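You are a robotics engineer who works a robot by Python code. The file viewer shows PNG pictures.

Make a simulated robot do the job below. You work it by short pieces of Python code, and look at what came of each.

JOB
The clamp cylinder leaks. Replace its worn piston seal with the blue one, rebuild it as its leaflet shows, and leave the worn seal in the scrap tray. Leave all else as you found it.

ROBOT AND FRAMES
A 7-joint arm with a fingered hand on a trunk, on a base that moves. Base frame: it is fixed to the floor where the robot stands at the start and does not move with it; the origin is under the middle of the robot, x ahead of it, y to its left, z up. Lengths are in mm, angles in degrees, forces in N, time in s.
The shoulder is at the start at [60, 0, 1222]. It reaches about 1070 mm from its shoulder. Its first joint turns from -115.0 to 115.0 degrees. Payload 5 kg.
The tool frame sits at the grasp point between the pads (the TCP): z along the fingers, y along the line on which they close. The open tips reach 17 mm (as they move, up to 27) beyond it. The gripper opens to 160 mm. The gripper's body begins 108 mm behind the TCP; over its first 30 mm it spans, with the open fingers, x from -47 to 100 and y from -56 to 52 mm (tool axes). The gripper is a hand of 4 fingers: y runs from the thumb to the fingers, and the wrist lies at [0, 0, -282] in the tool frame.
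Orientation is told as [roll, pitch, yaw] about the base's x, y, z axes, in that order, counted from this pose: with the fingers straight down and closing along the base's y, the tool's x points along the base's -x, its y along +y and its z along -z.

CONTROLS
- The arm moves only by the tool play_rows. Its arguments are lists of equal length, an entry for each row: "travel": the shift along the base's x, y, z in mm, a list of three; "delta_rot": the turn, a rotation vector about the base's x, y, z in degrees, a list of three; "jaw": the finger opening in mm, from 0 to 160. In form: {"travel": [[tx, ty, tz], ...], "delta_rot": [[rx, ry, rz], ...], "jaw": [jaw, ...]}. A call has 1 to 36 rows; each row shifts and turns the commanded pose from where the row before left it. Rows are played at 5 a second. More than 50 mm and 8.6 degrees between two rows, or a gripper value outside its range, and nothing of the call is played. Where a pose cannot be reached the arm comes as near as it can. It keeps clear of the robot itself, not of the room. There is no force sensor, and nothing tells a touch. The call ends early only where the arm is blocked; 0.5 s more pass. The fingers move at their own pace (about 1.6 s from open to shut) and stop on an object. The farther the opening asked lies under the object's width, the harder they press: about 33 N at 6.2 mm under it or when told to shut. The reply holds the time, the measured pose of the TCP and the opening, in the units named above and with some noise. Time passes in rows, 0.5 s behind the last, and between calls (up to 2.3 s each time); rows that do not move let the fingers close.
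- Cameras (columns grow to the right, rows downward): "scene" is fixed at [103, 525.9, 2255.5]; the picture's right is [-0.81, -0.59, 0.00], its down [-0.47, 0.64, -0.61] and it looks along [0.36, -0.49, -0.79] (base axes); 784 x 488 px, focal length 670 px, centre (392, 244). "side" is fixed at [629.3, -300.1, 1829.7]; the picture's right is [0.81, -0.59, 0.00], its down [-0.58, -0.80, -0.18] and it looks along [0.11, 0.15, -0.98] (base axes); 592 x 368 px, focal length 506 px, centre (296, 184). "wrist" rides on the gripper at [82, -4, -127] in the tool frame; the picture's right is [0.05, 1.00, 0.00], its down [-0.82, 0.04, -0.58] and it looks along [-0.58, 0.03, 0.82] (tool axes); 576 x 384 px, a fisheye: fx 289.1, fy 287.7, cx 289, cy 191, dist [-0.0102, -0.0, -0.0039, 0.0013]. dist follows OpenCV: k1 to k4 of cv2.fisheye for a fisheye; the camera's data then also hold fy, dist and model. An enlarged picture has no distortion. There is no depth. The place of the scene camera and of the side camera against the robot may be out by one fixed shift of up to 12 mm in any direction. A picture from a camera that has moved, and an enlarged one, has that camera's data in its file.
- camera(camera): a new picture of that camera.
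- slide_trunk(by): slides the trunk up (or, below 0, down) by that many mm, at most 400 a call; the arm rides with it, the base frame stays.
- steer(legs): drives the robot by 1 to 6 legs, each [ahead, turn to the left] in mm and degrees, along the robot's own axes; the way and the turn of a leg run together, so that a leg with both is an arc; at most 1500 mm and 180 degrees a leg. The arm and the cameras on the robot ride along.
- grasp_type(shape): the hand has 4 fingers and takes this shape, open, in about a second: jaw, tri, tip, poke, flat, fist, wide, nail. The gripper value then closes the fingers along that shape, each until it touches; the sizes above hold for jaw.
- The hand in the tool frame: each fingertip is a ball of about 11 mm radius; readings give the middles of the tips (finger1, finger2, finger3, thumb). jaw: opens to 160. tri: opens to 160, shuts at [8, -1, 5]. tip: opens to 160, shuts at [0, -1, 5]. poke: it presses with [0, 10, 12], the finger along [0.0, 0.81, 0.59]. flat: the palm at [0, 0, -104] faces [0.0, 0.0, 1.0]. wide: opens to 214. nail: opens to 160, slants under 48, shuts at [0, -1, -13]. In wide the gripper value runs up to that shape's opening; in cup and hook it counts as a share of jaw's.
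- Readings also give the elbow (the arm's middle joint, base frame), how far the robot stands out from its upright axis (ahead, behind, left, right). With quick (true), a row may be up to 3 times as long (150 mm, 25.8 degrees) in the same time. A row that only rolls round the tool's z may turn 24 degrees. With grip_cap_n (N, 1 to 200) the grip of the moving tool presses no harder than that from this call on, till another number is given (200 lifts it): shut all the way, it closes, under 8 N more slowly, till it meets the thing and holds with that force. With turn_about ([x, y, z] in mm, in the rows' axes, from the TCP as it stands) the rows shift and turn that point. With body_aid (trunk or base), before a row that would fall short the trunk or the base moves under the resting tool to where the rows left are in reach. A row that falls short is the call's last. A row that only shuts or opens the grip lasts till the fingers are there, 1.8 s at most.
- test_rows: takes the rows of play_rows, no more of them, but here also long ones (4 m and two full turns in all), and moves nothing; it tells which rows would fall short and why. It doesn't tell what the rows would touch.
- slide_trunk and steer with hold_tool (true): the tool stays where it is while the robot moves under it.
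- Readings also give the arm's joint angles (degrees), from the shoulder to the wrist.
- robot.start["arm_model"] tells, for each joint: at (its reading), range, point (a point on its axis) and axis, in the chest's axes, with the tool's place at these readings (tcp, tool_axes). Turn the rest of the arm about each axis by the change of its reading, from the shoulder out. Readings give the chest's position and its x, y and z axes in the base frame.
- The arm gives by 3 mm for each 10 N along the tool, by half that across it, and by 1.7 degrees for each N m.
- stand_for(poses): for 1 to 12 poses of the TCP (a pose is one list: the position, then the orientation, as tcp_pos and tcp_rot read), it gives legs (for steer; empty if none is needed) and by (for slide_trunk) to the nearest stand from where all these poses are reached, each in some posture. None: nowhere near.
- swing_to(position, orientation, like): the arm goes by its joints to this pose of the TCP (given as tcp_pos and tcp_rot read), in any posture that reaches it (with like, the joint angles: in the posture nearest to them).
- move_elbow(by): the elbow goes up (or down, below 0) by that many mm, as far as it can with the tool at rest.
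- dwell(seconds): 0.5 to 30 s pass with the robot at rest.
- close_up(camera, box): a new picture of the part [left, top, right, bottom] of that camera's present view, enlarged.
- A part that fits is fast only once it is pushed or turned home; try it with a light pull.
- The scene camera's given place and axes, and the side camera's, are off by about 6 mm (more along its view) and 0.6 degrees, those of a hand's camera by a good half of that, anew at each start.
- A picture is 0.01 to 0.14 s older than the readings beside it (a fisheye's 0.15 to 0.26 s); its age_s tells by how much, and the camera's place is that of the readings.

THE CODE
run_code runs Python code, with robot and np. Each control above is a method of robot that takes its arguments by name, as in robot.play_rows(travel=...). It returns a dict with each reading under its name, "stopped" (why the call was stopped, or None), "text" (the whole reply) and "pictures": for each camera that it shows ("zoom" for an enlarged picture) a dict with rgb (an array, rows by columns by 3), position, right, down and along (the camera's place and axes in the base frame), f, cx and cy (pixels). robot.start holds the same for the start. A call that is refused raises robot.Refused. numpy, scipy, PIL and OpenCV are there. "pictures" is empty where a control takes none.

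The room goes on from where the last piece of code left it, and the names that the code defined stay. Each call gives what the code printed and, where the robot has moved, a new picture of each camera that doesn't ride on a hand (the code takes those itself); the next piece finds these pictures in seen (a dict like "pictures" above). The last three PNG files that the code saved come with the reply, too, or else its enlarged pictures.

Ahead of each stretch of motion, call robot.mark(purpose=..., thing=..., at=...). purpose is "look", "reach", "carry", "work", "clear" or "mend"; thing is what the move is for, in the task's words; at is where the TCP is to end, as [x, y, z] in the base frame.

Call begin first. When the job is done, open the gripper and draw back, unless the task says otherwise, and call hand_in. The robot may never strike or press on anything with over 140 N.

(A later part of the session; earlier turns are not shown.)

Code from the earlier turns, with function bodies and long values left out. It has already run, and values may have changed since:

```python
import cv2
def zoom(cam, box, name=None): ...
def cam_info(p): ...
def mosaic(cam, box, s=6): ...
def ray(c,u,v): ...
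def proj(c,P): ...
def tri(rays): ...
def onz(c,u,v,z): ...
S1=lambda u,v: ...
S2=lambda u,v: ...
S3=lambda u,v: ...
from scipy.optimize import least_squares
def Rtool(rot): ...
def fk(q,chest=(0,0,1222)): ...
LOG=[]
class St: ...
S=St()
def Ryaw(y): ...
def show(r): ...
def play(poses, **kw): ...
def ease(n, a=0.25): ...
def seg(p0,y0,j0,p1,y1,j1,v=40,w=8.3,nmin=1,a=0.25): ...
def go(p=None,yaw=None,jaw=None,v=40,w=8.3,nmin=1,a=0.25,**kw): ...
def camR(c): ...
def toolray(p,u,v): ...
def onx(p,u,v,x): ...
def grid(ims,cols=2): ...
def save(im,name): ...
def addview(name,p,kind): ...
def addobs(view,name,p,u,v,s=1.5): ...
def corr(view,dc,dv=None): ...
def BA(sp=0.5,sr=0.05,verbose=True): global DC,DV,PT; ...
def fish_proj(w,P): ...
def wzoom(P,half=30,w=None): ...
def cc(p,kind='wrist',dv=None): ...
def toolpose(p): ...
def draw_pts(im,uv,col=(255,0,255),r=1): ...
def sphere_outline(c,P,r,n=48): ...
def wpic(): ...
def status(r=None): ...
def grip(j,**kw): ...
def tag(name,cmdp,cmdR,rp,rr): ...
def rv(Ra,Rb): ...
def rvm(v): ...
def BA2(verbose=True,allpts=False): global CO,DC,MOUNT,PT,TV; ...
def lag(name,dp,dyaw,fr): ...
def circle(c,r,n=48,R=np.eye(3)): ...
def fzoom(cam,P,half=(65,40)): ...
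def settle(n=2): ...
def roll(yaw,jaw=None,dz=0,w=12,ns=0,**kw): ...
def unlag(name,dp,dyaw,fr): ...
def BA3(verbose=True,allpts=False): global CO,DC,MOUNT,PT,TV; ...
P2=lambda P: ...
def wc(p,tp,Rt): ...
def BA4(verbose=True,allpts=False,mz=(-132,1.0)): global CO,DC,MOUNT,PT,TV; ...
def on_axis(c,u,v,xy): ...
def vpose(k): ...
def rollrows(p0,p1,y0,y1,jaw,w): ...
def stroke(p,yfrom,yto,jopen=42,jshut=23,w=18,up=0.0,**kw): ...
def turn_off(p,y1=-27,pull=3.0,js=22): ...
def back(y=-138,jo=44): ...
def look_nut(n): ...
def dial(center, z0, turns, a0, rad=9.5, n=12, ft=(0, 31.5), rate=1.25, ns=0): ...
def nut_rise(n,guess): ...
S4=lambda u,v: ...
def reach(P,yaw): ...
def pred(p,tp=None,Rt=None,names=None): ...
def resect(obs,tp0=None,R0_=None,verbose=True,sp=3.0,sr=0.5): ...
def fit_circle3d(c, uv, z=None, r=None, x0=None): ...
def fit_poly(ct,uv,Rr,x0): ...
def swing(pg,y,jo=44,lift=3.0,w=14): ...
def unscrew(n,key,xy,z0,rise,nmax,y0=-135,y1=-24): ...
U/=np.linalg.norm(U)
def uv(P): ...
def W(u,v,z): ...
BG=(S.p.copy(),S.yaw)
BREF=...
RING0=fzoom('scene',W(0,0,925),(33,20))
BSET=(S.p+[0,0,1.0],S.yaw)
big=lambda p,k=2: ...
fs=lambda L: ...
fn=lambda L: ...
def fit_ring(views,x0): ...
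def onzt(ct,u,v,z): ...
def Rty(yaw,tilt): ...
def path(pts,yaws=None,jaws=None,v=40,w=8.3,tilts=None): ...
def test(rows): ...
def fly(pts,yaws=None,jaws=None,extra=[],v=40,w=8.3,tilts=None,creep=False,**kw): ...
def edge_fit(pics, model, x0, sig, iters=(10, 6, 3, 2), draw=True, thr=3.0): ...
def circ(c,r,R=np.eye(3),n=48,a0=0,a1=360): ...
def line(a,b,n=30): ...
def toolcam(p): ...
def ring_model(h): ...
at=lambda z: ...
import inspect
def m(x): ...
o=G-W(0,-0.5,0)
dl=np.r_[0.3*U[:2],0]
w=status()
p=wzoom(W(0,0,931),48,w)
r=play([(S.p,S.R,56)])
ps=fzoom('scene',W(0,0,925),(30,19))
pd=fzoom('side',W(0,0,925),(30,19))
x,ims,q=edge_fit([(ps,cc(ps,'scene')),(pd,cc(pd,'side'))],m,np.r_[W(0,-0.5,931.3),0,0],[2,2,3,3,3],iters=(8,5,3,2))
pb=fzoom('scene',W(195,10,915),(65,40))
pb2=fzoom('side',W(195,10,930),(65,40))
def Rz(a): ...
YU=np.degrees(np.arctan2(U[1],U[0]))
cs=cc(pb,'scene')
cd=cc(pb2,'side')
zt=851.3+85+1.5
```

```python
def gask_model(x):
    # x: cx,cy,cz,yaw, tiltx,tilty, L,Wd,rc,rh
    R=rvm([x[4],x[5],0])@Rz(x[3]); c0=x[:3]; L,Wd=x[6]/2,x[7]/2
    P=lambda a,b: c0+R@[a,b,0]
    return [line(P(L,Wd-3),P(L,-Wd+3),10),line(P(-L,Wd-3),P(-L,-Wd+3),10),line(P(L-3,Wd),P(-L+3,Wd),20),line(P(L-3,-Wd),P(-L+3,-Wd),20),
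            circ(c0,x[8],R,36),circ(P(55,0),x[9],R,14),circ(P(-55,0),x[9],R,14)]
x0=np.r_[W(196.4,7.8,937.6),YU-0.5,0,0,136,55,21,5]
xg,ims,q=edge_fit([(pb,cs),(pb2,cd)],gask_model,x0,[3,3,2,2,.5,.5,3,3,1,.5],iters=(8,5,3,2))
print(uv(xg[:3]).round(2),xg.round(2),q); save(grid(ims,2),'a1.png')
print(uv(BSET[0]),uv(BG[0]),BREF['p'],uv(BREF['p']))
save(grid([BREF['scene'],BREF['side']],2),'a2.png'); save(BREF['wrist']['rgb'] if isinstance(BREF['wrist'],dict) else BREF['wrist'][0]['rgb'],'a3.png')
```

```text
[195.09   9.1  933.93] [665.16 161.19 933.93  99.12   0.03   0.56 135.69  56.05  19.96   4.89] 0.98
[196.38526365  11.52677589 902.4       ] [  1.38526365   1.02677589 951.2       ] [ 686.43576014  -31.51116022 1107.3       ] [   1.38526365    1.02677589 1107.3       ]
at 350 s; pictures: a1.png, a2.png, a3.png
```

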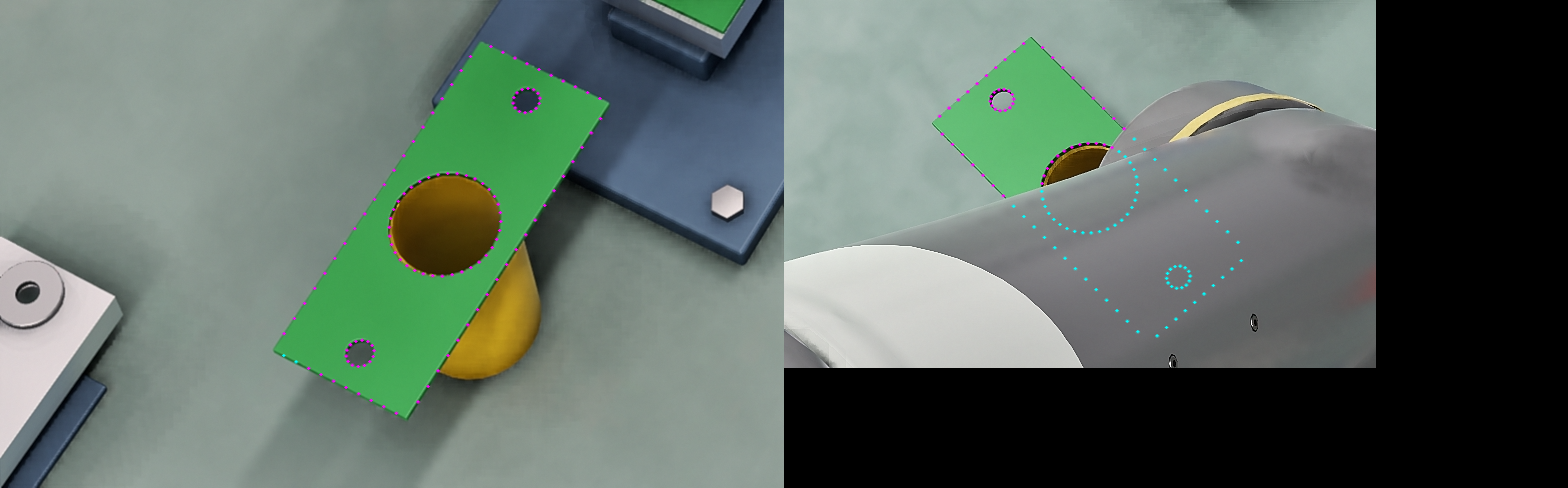

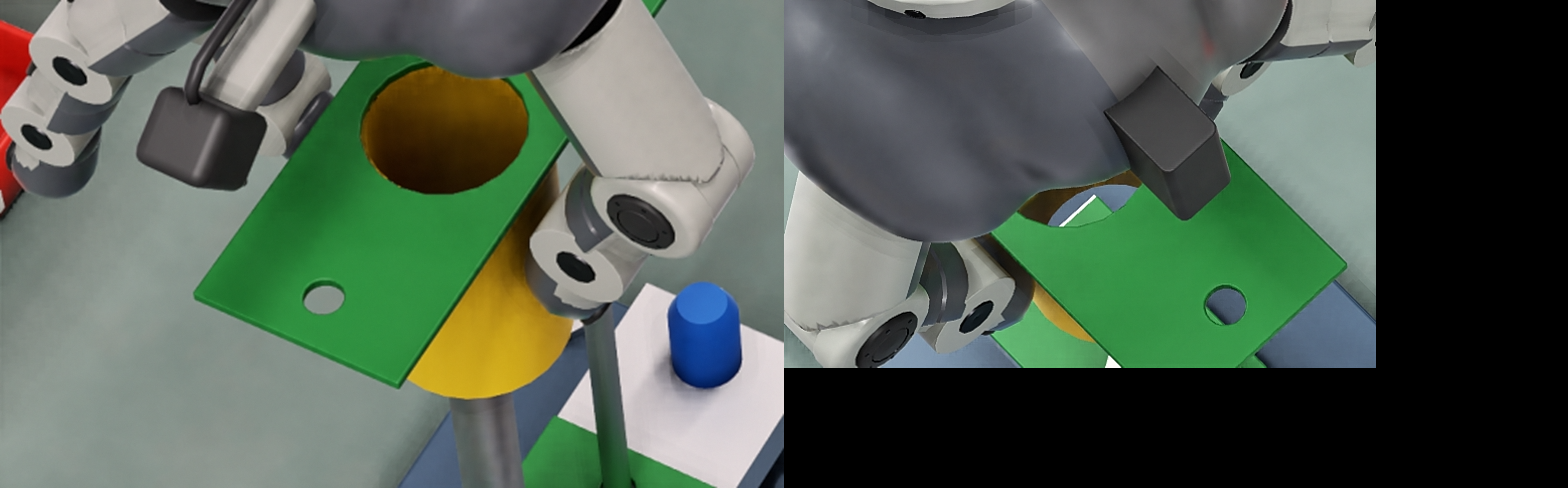

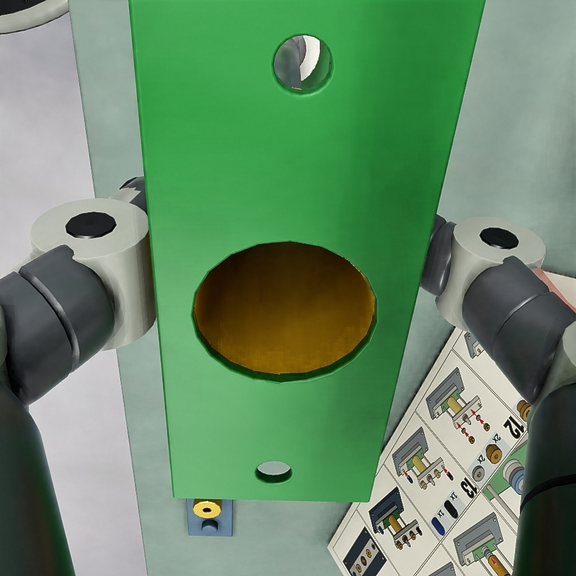

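```python
BP=BSET[0].copy()
robot.mark(purpose='reach',thing='barrel',at=BP.tolist())
r=fly([at(1000),W(110,3,1005)+o,BP+[0,0,85],BP+[0,0,55],BP],jaws=[70,74,74,74,74],v=[25,35,35,18,14],creep=True)
w=status(); p=wzoom(S.p+[0,0,33],130,w); c=toolcam(p)
def gm_tool(x):
    return gask_model(x)
xt,ims,q=edge_fit([(p,c)],gask_model,np.r_[0,-1,-32,0,0,0,135.7,56,20,4.9],[3,3,3,2,.5,.5,.3,.2,.2,.2],iters=(10,6,3,2)); print(xt.round(2),q)
pr=BREF['wrist']; xr,imr,q=edge_fit([(pr,toolcam(pr))],gask_model,np.r_[0,-1,-32,0,0,0,135.7,56,20,4.9],[3,3,3,2,.5,.5,.3,.2,.2,.2],iters=(10,6,3,2)); print(xr.round(2),q)
save(grid([ims[0],imr[0]],2),'a1.png')
```

```text
t 353.7 pos [664.2, 163.0, 902.0] rot [-0.2, -0.1, -81.3] gap 72.1 stopped None
  cmd [667.4 162.8 902.4] -80.9 tips [[31.2, 125.3, -14.7], [0.4, 47.2, 5.7], [-30.4, 125.2, -14.7], [0.2, -49.0, 3.5]] q [11.0, 39.2, 37.1, 123.5, -55.5, 37.2, 42.7] chest [199.6, -0.1, 1223.0]
  cam-derived tcp [665.5 162.  902. ] rot [ -0.1   -0.03 -81.31] minus cmd [-1.9 -0.8 -0.4]
[ -1.24  -0.97 -32.01  -0.35  -0.1    0.08 135.77  55.71  20.     5.02] 0.98
[ -0.66  -0.3  -31.    -0.16   0.35   0.33 135.7   55.86  20.05   4.94] 0.99
at 354 s; pictures: scene, side, a1.png
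```

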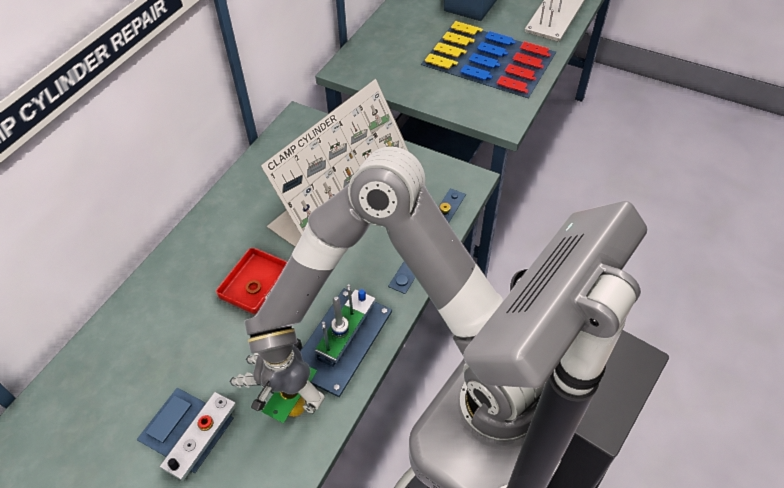

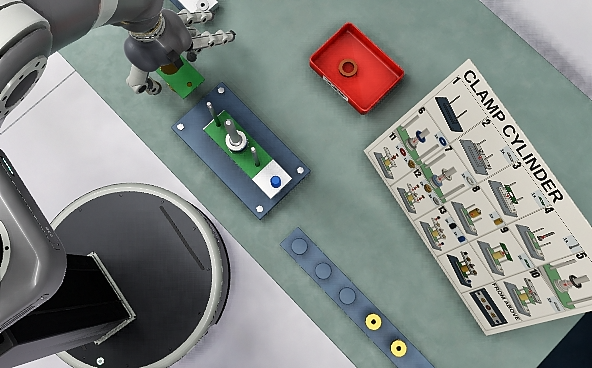

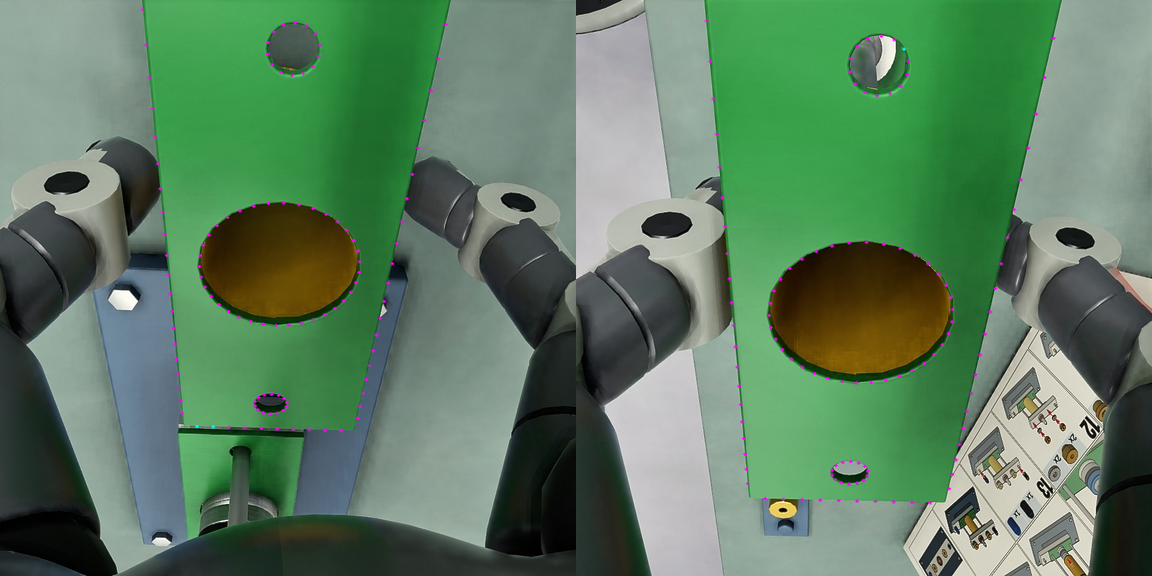

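```python
BP2=BP+np.r_[-0.6*U[:2],0]
r=play([(BP2,S.R,60),(BP2,S.R,30),(BP2,S.R,30)],grip_cap_n=22); show(r)
BH=np.array([BG[0][0],BG[0][1],1107.3])
robot.mark(purpose='carry',thing='barrel with top gasket',at=BH.tolist())
if 41<r['finger_gap']<48:
    ob=BG[0]-W(0,0,951.2)
    r=fly([BP2+[0,0,40],W(150,7,1085)+ob,W(90,3,1110)+ob,BH],v=[12,26,26,20],creep=True)
w=status(); p=wzoom(S.p+[0,0,33],110,w); c=toolcam(p)
xt,ims,q=edge_fit([(p,c)],gask_model,np.r_[-0.6,-0.6,-32,0,0,0,135.7,56,20,4.9],[3,3,3,2,2,2,.3,.2,.2,.2],iters=(10,6,3,2)); print(xt.round(2),q)
ps=fzoom('scene',BH+[0,0,-10],(50,31)); pd=fzoom('side',BH+[0,0,10],(65,40))
save(ims[0],'a1.png'); save(grid([ps,pd],2),'a2.png')
```

```text
t 355.6 pos [667.0, 161.2, 902.8] rot [-0.2, -0.1, -81.3] gap 44.5 stopped None
  cmd [667.4 162.2 902.4] -80.9 tips [[30.0, 108.5, -2.1], [-0.2, 30.6, 4.2], [-29.3, 109.0, -2.2], [-0.2, -34.3, 4.2]] q [11.0, 39.3, 37.1, 123.4, -55.5, 37.2, 42.6] chest [199.8, -0.0, 1223.0]
t 360.0 pos [684.6, -33.1, 1107.3] rot [-0.2, 0.0, -81.3] gap 40.4 stopped None
  cmd [ 686.4  -31.5 1107.3] -80.9 tips [[30.5, 95.5, 4.4], [0.2, 27.4, 5.8], [-30.3, 94.5, 3.7], [-0.3, -31.4, 2.8]] q [57.1, 13.7, 57.9, 120.1, -31.4, 62.6, -16.5] chest [199.8, -0.1, 1222.7]
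  cam-derived tcp [ 685.3  -33.1 1107.8] rot [ -0.03  -0.05 -81.39] minus cmd [-1.1 -1.6  0.5]
[  4.95  -0.5  -41.41  -1.25   1.41   5.14 135.74  49.54  17.81   6.01] 0.94
at 360 s; pictures: scene, side, a1.png, a2.png
```

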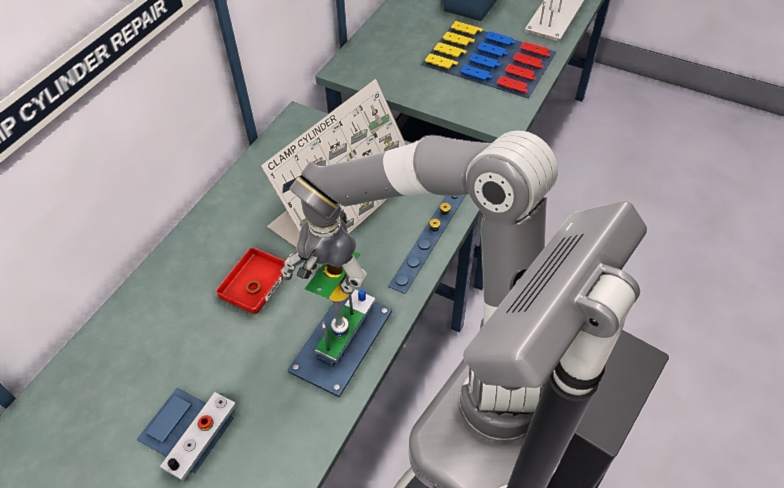

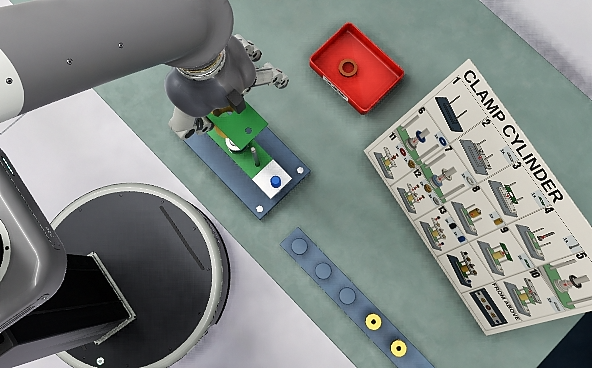

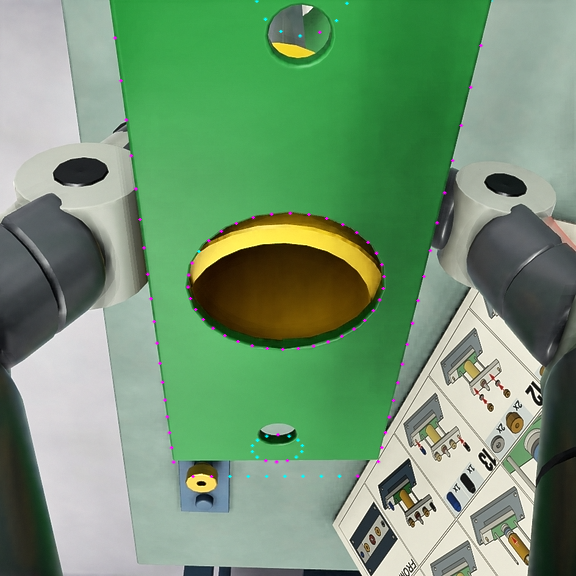

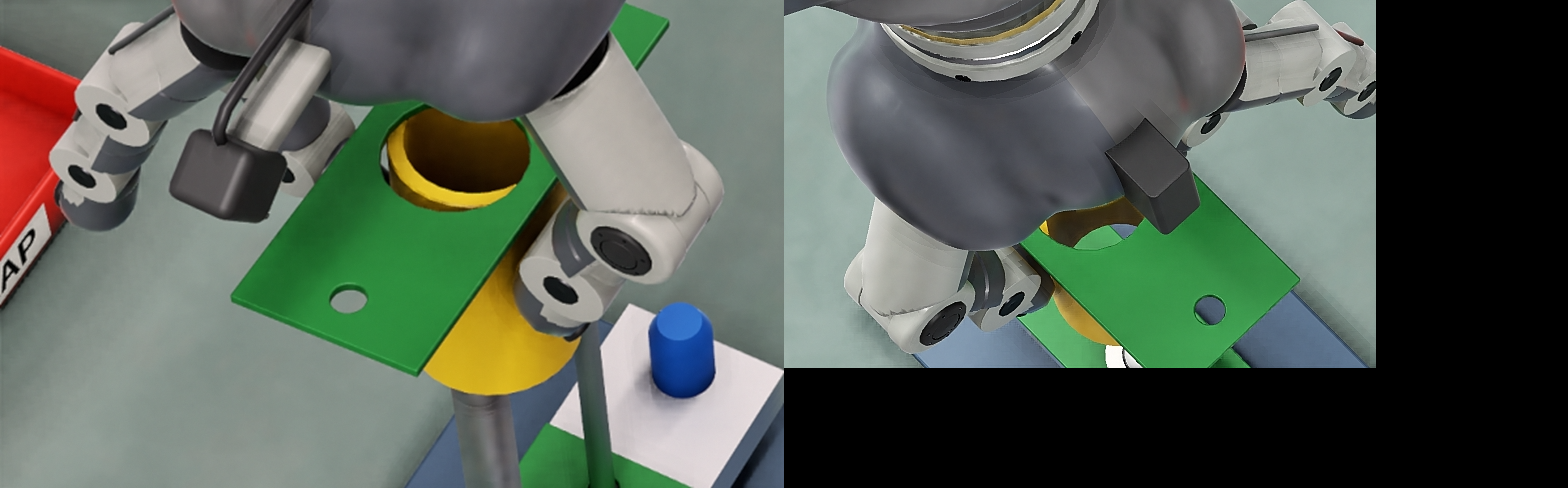

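```python
for L in LOG[-30:]:
    if 270<L['time_s']<298 or L['time_s']>353: print(L['time_s'],L['tcp_pos'],L['finger_gap'],L['fingertips'][1],L['fingertips'][3])
xt,ims,q=edge_fit([(p,c)],gask_model,np.r_[0,-0.6,-36,-1,0,0,135.7,55.9,20,4.95],[3,3,3,2,3,3,.01,.01,.01,.01],iters=(25,15,10,6,3,2)); print(xt.round(2),q)
save(ims[0],'a1.png')
p2=wzoom(S.p+[0,0,30],50,w); save(p2['rgb'],'a2.png')
save(w['rgb'],'a3.png')
```

```text
280.5 [686.4, -31.6, 950.9] 44.5 [0.6, 31.0, 5.8] [-0.1, -34.7, 2.7]
282.5 [685.5, -32.9, 974.8] 44.5 [0.6, 31.0, 5.8] [-0.1, -34.7, 2.7]
285.5 [686.2, -32.4, 1107.4] 44.3 [0.6, 31.0, 5.8] [-0.5, -33.5, 3.2]
289.8 [666.3, 161.3, 903.3] 43.7 [0.6, 31.0, 5.8] [-0.5, -33.5, 3.2]
290.4 [666.0, 161.5, 901.9] 43.7 [0.6, 31.0, 5.8] [-0.5, -33.5, 3.2]
292.3 [666.0, 161.4, 901.9] 73.0 [0.0, 46.8, 6.4] [0.2, -49.1, 4.2]
296.2 [686.9, -33.5, 945.8] 51.2 [0.7, 36.6, 5.9] [0.1, -38.3, 4.9]
353.7 [664.2, 163.0, 902.0] 72.1 [0.4, 47.2, 5.7] [0.2, -49.0, 3.5]
355.6 [667.0, 161.2, 902.8] 44.5 [-0.2, 30.6, 4.2] [-0.2, -34.3, 4.2]
360.0 [684.6, -33.1, 1107.3] 40.4 [0.2, 27.4, 5.8] [-0.3, -31.4, 2.8]
[ -5.12   0.21 -29.97  -1.23   1.72   4.99 135.7   55.9   20.     4.95] 1.0
at 360 s; pictures: a1.png, a2.png, a3.png
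```

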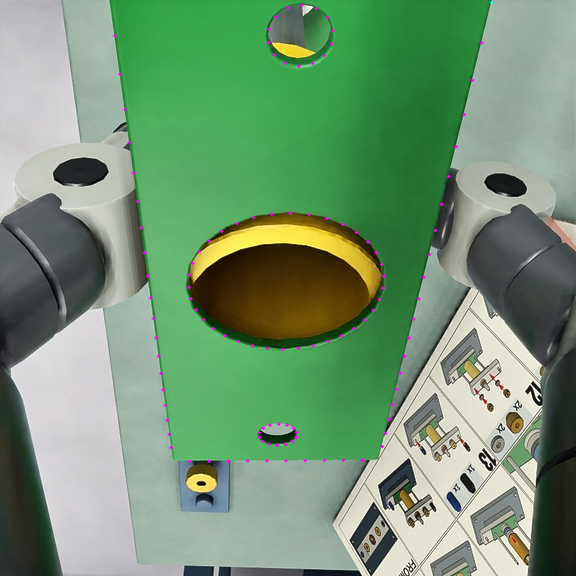

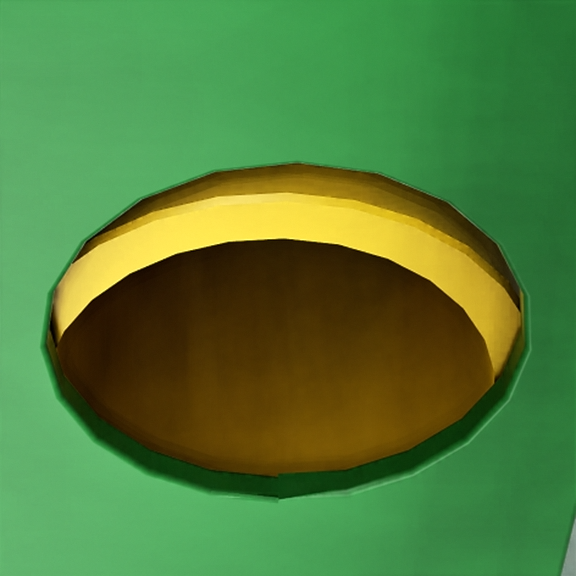

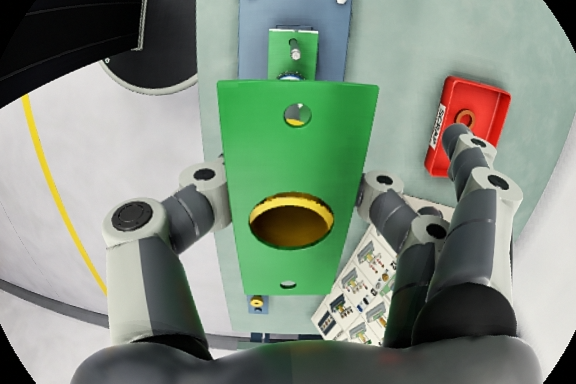

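```python
w=status(); p2=wzoom(S.p+[0,0,30],50,w); 
ps=fzoom('scene',BH+[0,0,-10],(45,40)); pd=fzoom('side',BH+[0,0,0],(50,31))
save(ps['rgb'],'a1.png'); save(pd['rgb'],'a2.png'); save(p2['rgb'],'a3.png')
print(ps['rgb'].shape,pd['rgb'].shape)
```

```text
cam-derived tcp [ 685.3  -33.1 1107.8] rot [ -0.03  -0.05 -81.39] minus cmd [-1.1 -1.6  0.5]
(488, 784, 3) (368, 592, 3)
at 360 s; pictures: a1.png, a2.png, a3.png
```

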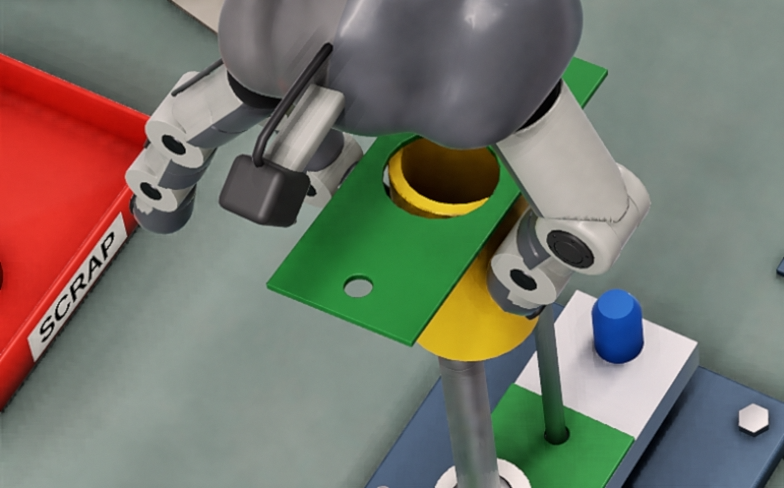

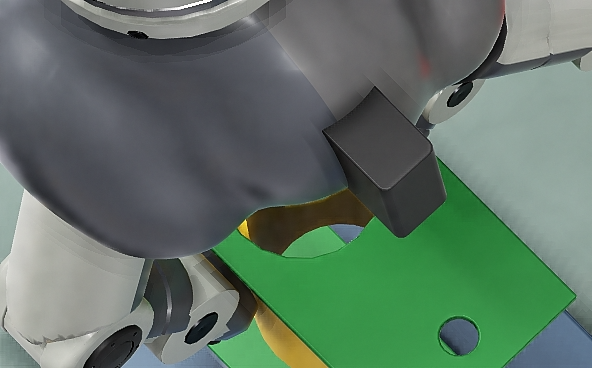

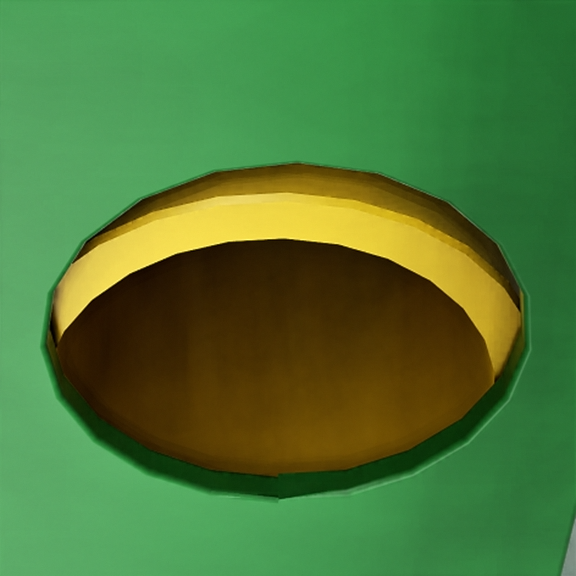

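```python
tp=np.array([685.3,-32.7,1107.8]); Rt=Ryaw(-81.39)
def fit_barrel(obs,x0,Lb=84.0,sig=(30,30,30,20,20)):
    th=np.radians(np.arange(0,360,1.0))
    def curve(x,kind):
        R=rvm([x[3],x[4],0]); r={'ti':19.5,'to':23.0,'bi':19.5,'bo':23.25}[kind]; h=0 if kind[0]=='t' else -Lb
        return x[:3]+(R@np.stack([r*np.cos(th),r*np.sin(th),h+0*th])).T
    def f(x):
        res=[]
        for c,kind,L in obs:
            P=curve(x,kind); a=proj(c,P); sc_=np.linalg.norm(P.mean(0)-c['position'])/c['f']
            for q in L:
                d=np.linalg.norm(a-q,axis=1); i=d.argmin(); t=a[(i+1)%360]-a[i-1]; t/=np.linalg.norm(t); res.append(np.cross(t,np.array(q)-a[i])*sc_)
        return np.r_[res,(x-x0)/np.array(sig)]
    s=least_squares(f,x0,diff_step=1e-6,x_scale=1.0); return s.x,s.fun[:-5]
obs=[(wc(p2,tp,Rt),'ti',[(60,340),(100,292),(160,260),(220,244),(283,239),(345,246),(400,264),(462,307),(493,375)]),
     (cc(ps,'scene'),'ti',[(402,160),(406,182),(425,199),(450,205),(475,203),(489,197)]),
     (cc(ps,'scene'),'bo',[(418,342),(440,356),(470,361),(500,355),(525,338),(538,318)]),
     (cc(pd,'side'),'bi',[(282,255),(295,240),(312,229),(335,224),(360,226)]),
     (cc(pd,'side'),'bo',[(256,320),(266,342),(282,360)])]
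xb,res=fit_barrel(obs,np.r_[tp+[0,-8,28],3.0,0.1])
Rb=rvm([xb[3],xb[4],0]); print(xb.round(2),res.round(1))
top=xb[:3]; bot=top+Rb@[0,0,-84]
print('top uv',uv(top).round(1),'bot uv',uv(bot).round(1),'tool top',(Rt.T@(top-tp)).round(1),'tool bot',(Rt.T@(bot-tp)).round(1))
```

```text
[ 685.54  -44.38 1138.78    3.16    2.07] [-0.7 -0.3 -0.2 -0.1  0.   0.2  0.4  0.6  0.3 -1.  -0.4  0.1  0.2  0.6
  0.6  0.2 -0.3 -0.5 -0.4 -0.2  0.5 -0.4  0.   0.4  0.4  0.6  0.3  0.5
  0.6]
top uv [ -11.2   -1.8 1138.8] bot uv [  -6.2   -4.1 1055. ] tool top [-11.6  -1.5 -31. ] tool bot [-6.6 -3.8 52.8]
at 360 s; pictures: none, as the robot has not moved
```

```python
def crop(im,box,k): 
    l,t,r_,b=box; return cv2.resize(im[t:b,l:r_],None,fx=k,fy=k,interpolation=cv2.INTER_CUBIC)
pr=BREF['side']
save(grid([crop(pd['rgb'],(130,210,330,368),4),crop(pr['rgb'],(120,200,320,358),4)],2),'a1.png')
pa=zoom('wrist',[170,150,260,240]); pb_=zoom('wrist',[335,150,425,240]); save(grid([pa,pb_],2),'a2.png')
pz=fzoom('scene',BH+[0,0,20],(30,19)); save(pz['rgb'],'a3.png')
```

```text
at 360 s; pictures: a1.png, a2.png, a3.png
```

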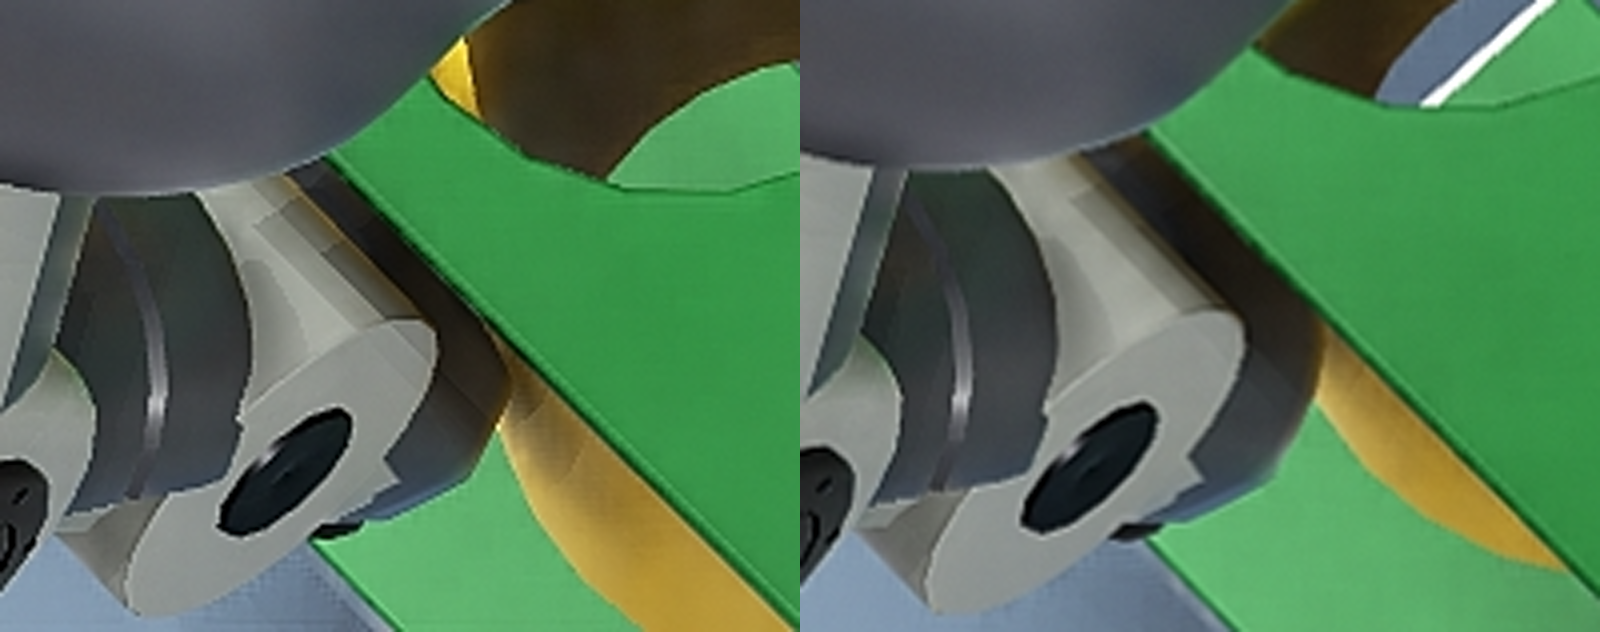

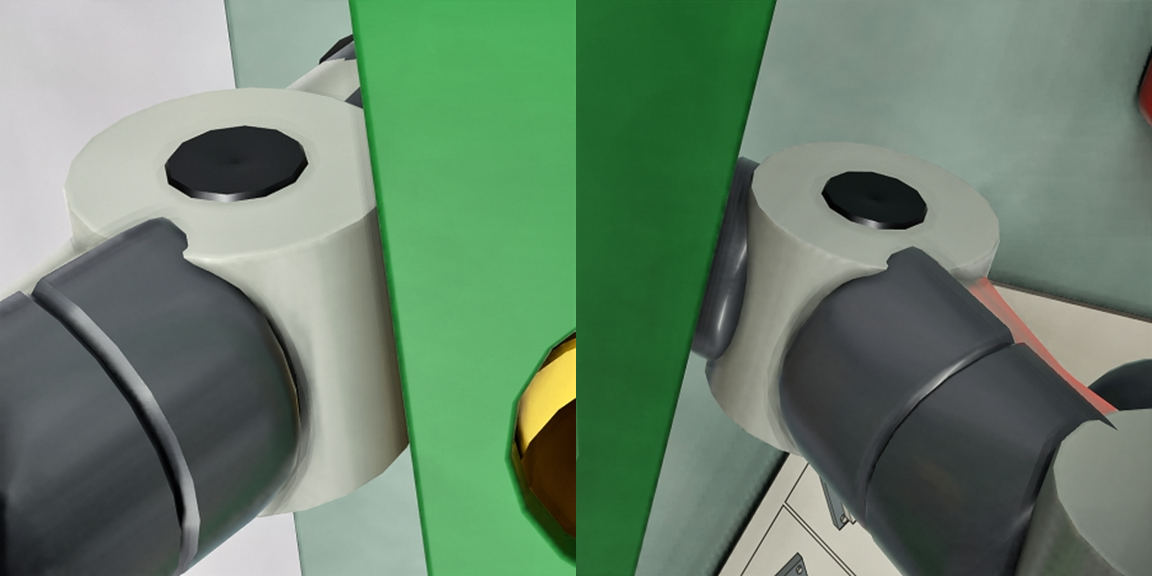

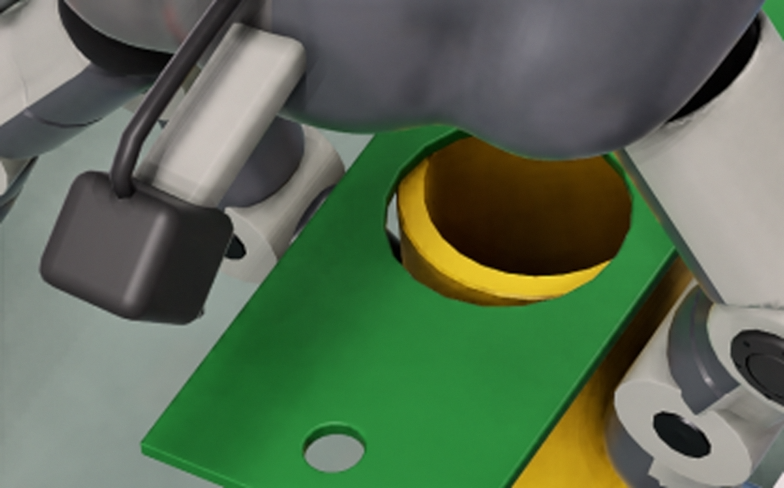

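```python
pz=fzoom('scene',BH+[0,0,0],(50,31)); pd=fzoom('side',BH+[0,0,0],(50,31))
def tcam(c,tp,Rt):  # fixed camera expressed in the tool frame
    d=dict(c); d['position']=Rt.T@(np.array(c['position'])-tp)
    for k in ('right','down','along'): d[k]=Rt.T@np.array(c[k])
    return d
Rg=rvm([xt[4],xt[5],0])@Rz(xt[3]); cg=xt[:3].copy()
# refine the hand's true pose from the gasket seen by the fixed cameras
def gw(x):
    R=rvm(x[3:6])@Rt; t=tp+x[:3]
    return [((R@P.T).T+t,(R@T.T).T) for P,T in gask_model(xt)]
xh,ims,q=edge_fit([(pz,cc(pz,'scene')),(pd,cc(pd,'side'))],gw,np.zeros(6),[1.5,1.5,1.5,.3,.3,.3],iters=(8,5,3,2)); print('hand corr',xh.round(2),q)
save(grid(ims,2),'a1.png')
tp2=tp+xh[:3]; Rt2=rvm(xh[3:])@Rt
def barrel_in_gasket(x):  # x: du,dv,thick,rin,rout,L
    c0=cg+Rg@[x[0],x[1],x[2]]; cb=c0+Rg@[0,0,x[5]]
    return [circ(c0,x[3],Rg,30,-70,70)+([0],),circ(c0,x[3],Rg,24,-45,95)+([1],),circ(cb,x[4],Rg,24,-70,10)+([1],),circ(cb,x[3],Rg,14,-15,45)+([2],),circ(cb,x[4],Rg,10,-135,-95)+([2],)]
pics=[(p2,toolcam(p2)),(pz,tcam(cc(pz,'scene'),tp2,Rt2)),(pd,tcam(cc(pd,'side'),tp2,Rt2))]
xb2,ims,q=edge_fit(pics,barrel_in_gasket,np.array([-7,-1,1.5,19.5,23.25,85.]),[3,3,.3,.4,.5,2],iters=(12,8,5,3,2)); print(xb2.round(2),q)
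save(ims[0],'a2.png'); save(grid(ims[1:],2),'a3.png')
```

```text
hand corr [ 0.33 -0.68 -0.46 -1.83  0.03 -0.67] 0.84
[-6.98 -1.17 -0.1  19.34 25.47 80.04] 0.86
at 360 s; pictures: a1.png, a2.png, a3.png
```

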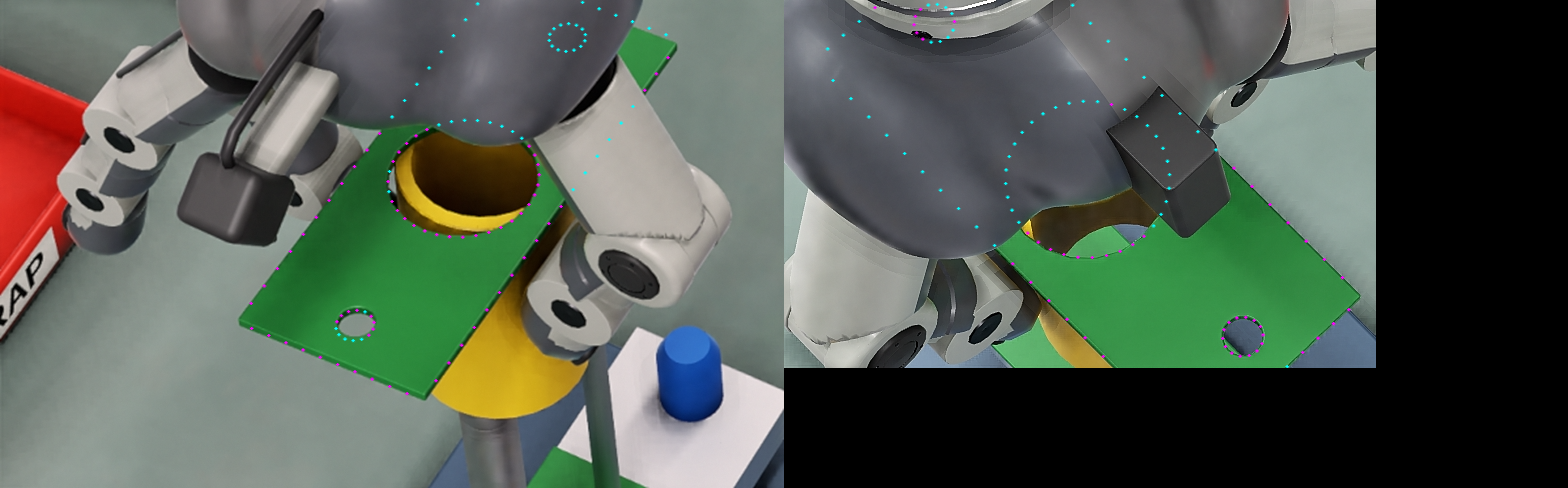

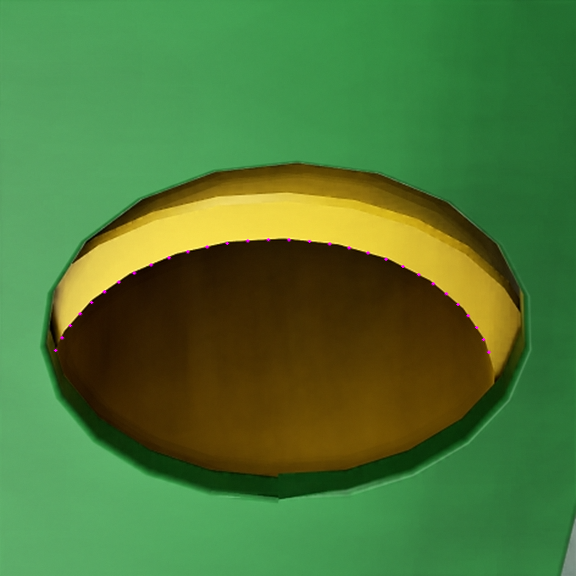

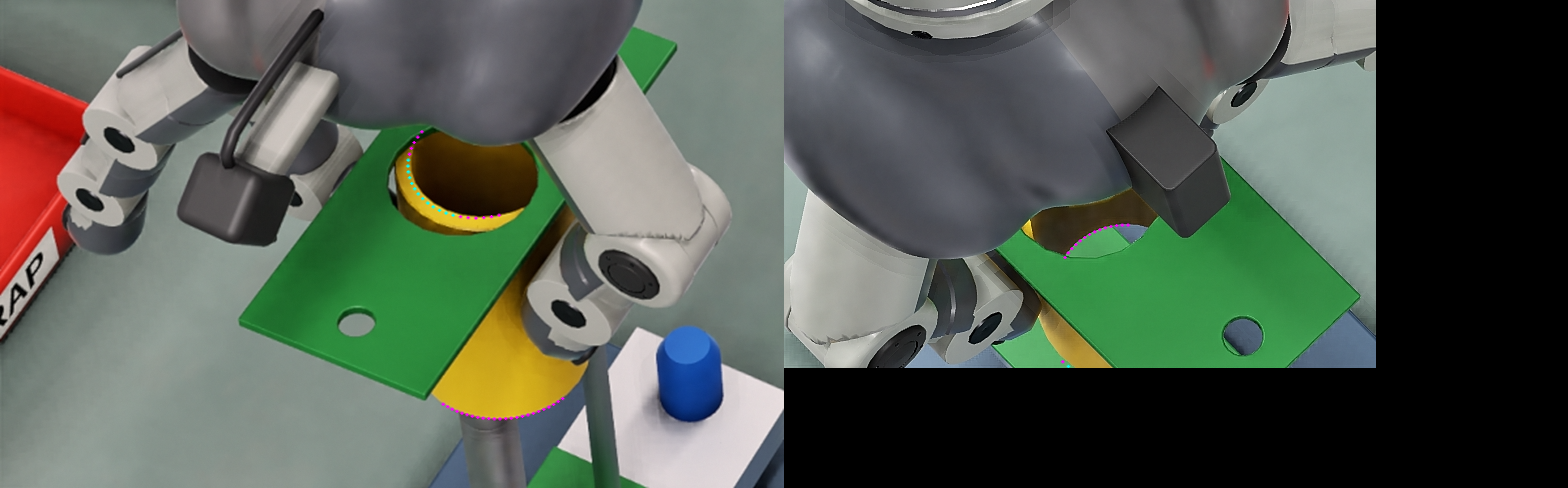

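```python
def isgreen(c): return (c[...,1]>c[...,0]*1.5+5)&(c[...,1]>c[...,2]*1.3)
def isyel(c): return (c[...,0]>c[...,2]*1.8+8)&(c[...,0]>c[...,1]*1.02)
def sil_fit(model,x0,sig,pics,iters=(8,5,3,2),thr=2.5):
    # model(x)-> (cams, list of (k,P,N,pred)); N = outward normal (3D); pred tests the colour just inside
    x=np.array(x0,float); sig=np.array(sig,float)
    Gs=[cv2.GaussianBlur(p['rgb'].astype(np.float32),(0,0),0.9) for p in pics]
    for rng in iters:
        cams,ms=model(x); M=[]
        for j,(k,P,N,T,pr_) in enumerate(ms):
            c=cams[k]; a=proj(c,P); t=proj(c,P+0.05*T)-a; t/=np.linalg.norm(t,axis=1)[:,None]; n=np.stack([-t[:,1],t[:,0]],1)
            n*=np.sign(((proj(c,P+0.05*N)-a)*n).sum(1))[:,None]
            s=np.arange(-rng-4,rng+4.01,0.25); Q=a[:,None,:]+s[None,:,None]*n[:,None,:]
            H,Wd=Gs[k].shape[:2]; ok=(Q[...,0].min(1)>1)&(Q[...,0].max(1)<Wd-2)&(Q[...,1].min(1)>1)&(Q[...,1].max(1)<H-2)
            prof=cv2.remap(Gs[k],Q[...,0].astype(np.float32)-0.5,Q[...,1].astype(np.float32)-0.5,cv2.INTER_LINEAR)
            g=np.linalg.norm(prof[:,18:-14]-prof[:,14:-18],axis=2); ss=s[16:-16]
            good=pr_(prof[:,4:-28],prof[:,28:-4]); gw=g*good*np.exp(-0.5*(ss/(0.9*rng))**2)
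            i=gw.argmax(1); ok&=(g*good)[np.arange(len(i)),i]>thr
            M.append((k,j,ok,a+ss[i][:,None]*n,n))
        def f(xx):
            cams,ms=model(xx); return np.concatenate([((proj(cams[k],ms[j][1])-q)*n).sum(1)[ok] for k,j,ok,q,n in M]+[(xx-x0)/sig*2])
        s_=least_squares(f,x,loss='soft_l1',f_scale=max(0.8,rng/4)); x=s_.x
    ims=[p['rgb'].copy() for p in pics]; cams,ms=model(x)
    for k,j,ok,q,n in M:
        a=proj(cams[k],ms[j][1]); e=np.abs(((a-q)*n).sum(1))
        draw_pts(ims[k],a[ok&(e<1.5)],(255,0,255),1); draw_pts(ims[k],a[ok&(e>=1.5)],(0,255,255),1)
    return x,ims,(np.abs(s_.fun[:-len(x)])<1.5).mean().round(2)
def outline(c0,R,kind,*a):
    if kind=='circ':
        r_,sgn,n=a; th=np.linspace(0,2*np.pi,n,endpoint=False); d=np.stack([np.cos(th),np.sin(th),0*th],1)
        return c0+(r_*d)@R.T,(sgn*d)@R.T,np.stack([-np.sin(th),np.cos(th),0*th],1)@R.T
    L,Wd=a; P=[];N=[];T=[]
    for sx in (-1,1):
        for y in np.linspace(-Wd+3,Wd-3,10): P.append([sx*L,y,0]);N.append([sx,0,0]);T.append([0,1,0])
        for x_ in np.linspace(-L+3,L-3,24): P.append([x_,sx*Wd,0]);N.append([0,sx,0]);T.append([1,0,0])
    return c0+np.array(P)@R.T,np.array(N,float)@R.T,np.array(T,float)@R.T
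def facing(P,N,c,ez):
    d=np.array(c['position'])-P; d=d-np.outer(d@ez,ez); return (N*d).sum(1)>0
pg_=lambda i,o: isgreen(i)&~isgreen(o)
py_=lambda i,o: isyel(i)&~isyel(o)
prim=lambda i,o: isyel(i)&isyel(o)&(i[...,0]>o[...,0]+25)
def make_model(pics,kinds,tp,Rt,x0):
    sel={}
    def model(x):
        # 0:3 gasket top centre, 3:6 rx,ry,yaw, 6:8 barrel offset, 8:14 hand corr, 14 t,15 L,16 W,17 rc,18 rh,19 rin,20 rout,21 Lb
        R=rvm([x[3],x[4],0])@Rz(x[5]); ez=R[:,2]; c0=x[:3]
        cams=[wc(p,tp+x[8:11],rvm(x[11:14])@Rt) if k=='wrist' else cc(p,k) for p,k in zip(pics,kinds)]
        parts=[outline(c0,R,'rect',x[15]/2,x[16]/2),outline(c0,R,'circ',x[17],-1,48),outline(c0+R@[55,0,0],R,'circ',x[18],-1,16),outline(c0-R@[55,0,0],R,'circ',x[18],-1,16)]
        P,N,T=[np.concatenate([p[i] for p in parts]) for i in range(3)]
        ct=c0+R@[x[6],x[7],-x[14]]; cb=ct-ez*x[21]; ms=[]
        for k,c in enumerate(cams):
            fa=sel.setdefault((k,0),facing(P,N,c,ez)); ms.append((k,P-np.outer(fa,ez)*x[14],N,T,pg_))
            a=outline(ct,R,'circ',x[19],-1,64); fa=sel.setdefault((k,1),~facing(a[0],a[1],c,ez)); ms.append((k,a[0][fa],a[1][fa],a[2][fa],prim))
            a=outline(cb,R,'circ',x[19],-1,64); fa=sel.setdefault((k,2),facing(a[0],a[1],c,ez))
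            if kinds[k]=='side': ms.append((k,a[0][fa],a[1][fa],a[2][fa],py_))
            a=outline(cb+0.4*ez,R,'circ',x[20],1,64); fa=sel.setdefault((k,3),facing(a[0],a[1],c,ez)); ms.append((k,a[0][fa],a[1][fa],a[2][fa],py_))
        return cams,ms
    return model
DIM=np.array([2.0,136,56,20,5,19.5,23.25,84.5]); SD=[.5,.5,.5,.3,.2,.4,.5,1.5]
picsR=[BREF['scene'],BREF['side'],BREF['wrist']]; kinds=['scene','side','wrist']
tpR=np.array([685.6,-32.8,1107.5])
x0=np.r_[W(-0.3,-0.5,1139),0,0,YU,0,0,np.zeros(6),DIM]
xR,ims,q=sil_fit(make_model(picsR,kinds,tpR,Rt,x0),x0,[3,3,3,3,3,3,2,2,1.5,1.5,1.5,.3,.3,.3]+SD,picsR)
def rep(x):
    R=rvm([x[3],x[4],0])@Rz(x[5]); ct=x[:3]+R@[x[6],x[7],-x[14]]; cb=ct-R[:,2]*x[21]
    print('gasket',uv(x[:3]).round(2),'tilt',x[3:5].round(2),'yaw',(x[5]-YU).round(2),'off',x[6:8].round(2),'top',uv(ct).round(2),'bot',uv(cb).round(2),'\n hand',x[8:14].round(2),'dims',x[14:].round(2))
    return ct,cb,R
rep(xR); print(q); save(grid(ims[:2],2),'a1.png'); save(ims[2],'a2.png')
```

```text
gasket [  -0.42    0.13 1139.34] tilt [0.36 0.47] yaw 0.23 off [-1.39  0.44] top [  -1.79   -0.32 1136.93] bot [  -1.19   -0.89 1056.83] 
 hand [ 0.43 -0.17  0.68 -0.03  0.07  0.11] dims [  2.41 136.03  55.68  19.95   4.78  19.76  24.35  80.1 ]
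0.98
at 360 s; pictures: a1.png, a2.png
```

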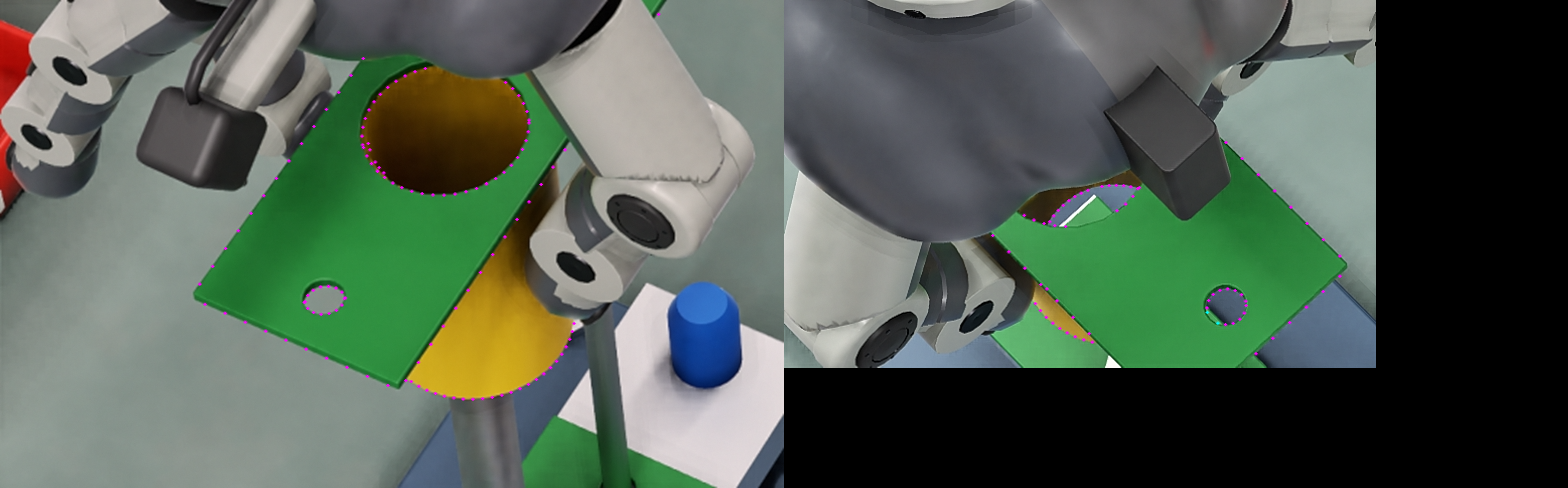

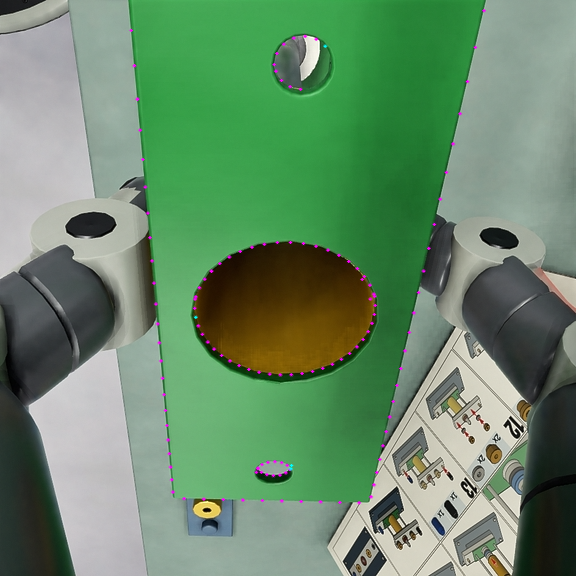

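```python
picsN=[pz,pd,p,p2]; kN=['scene','side','wrist','wrist']
DIM=np.array([2.45,136,55.8,20,4.8,19.7,24.0,80.0]); SD=[.2,.2,.2,.1,.1,.3,.5,.5]
Rw=Rt@rvm([xt[4],xt[5],0]); ez=-Rw[:,2]; rvw=np.degrees(np.cross([0,0,1],ez))
x0=np.r_[tp+Rt@xt[:3],rvw[0],rvw[1],YU+1.2,-6.5,1.2,np.zeros(6),DIM]
xN,ims,q=sil_fit(make_model(picsN,kN,tp,Rt,x0),x0,[3,3,3,3,3,3,3,3,1.5,1.5,1.5,.3,.3,.3]+SD,picsN,iters=(12,8,5,3,2))
rep(xN); print(q); save(grid(ims[:2],2),'a1.png'); save(grid(ims[2:],2),'a2.png')
x0=np.r_[W(-0.3,-0.5,1139),0,0,YU,0,0,np.zeros(6),xN[14:]]
xR,ims,q=sil_fit(make_model(picsR,kinds,tpR,Rt,x0),x0,[3,3,3,3,3,3,2,2,1.5,1.5,1.5,.3,.3,.3]+[.02]*8,picsR); rep(xR); print(q)
```

```text
gasket [  -4.23    0.03 1137.87] tilt [4.79 2.68] yaw 1.19 off [-9.93  1.02] top [ -13.92   -0.88 1134.53] bot [  -6.75   -3.56 1054.77] 
 hand [-0.07  0.43  0.02 -0.01  0.23  0.03] dims [  2.48 135.98  55.75  19.96   4.82  19.87  24.37  80.13]
0.98
gasket [  -0.44    0.12 1139.37] tilt [0.35 0.43] yaw 0.21 off [-1.44  0.48] top [  -1.86   -0.37 1136.88] bot [  -1.29   -0.9  1056.76] 
 hand [ 0.42 -0.12  0.75 -0.01  0.04  0.09] dims [  2.48 135.98  55.74  19.96   4.82  19.87  24.37  80.13]
0.99
at 360 s; pictures: a1.png, a2.png
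```

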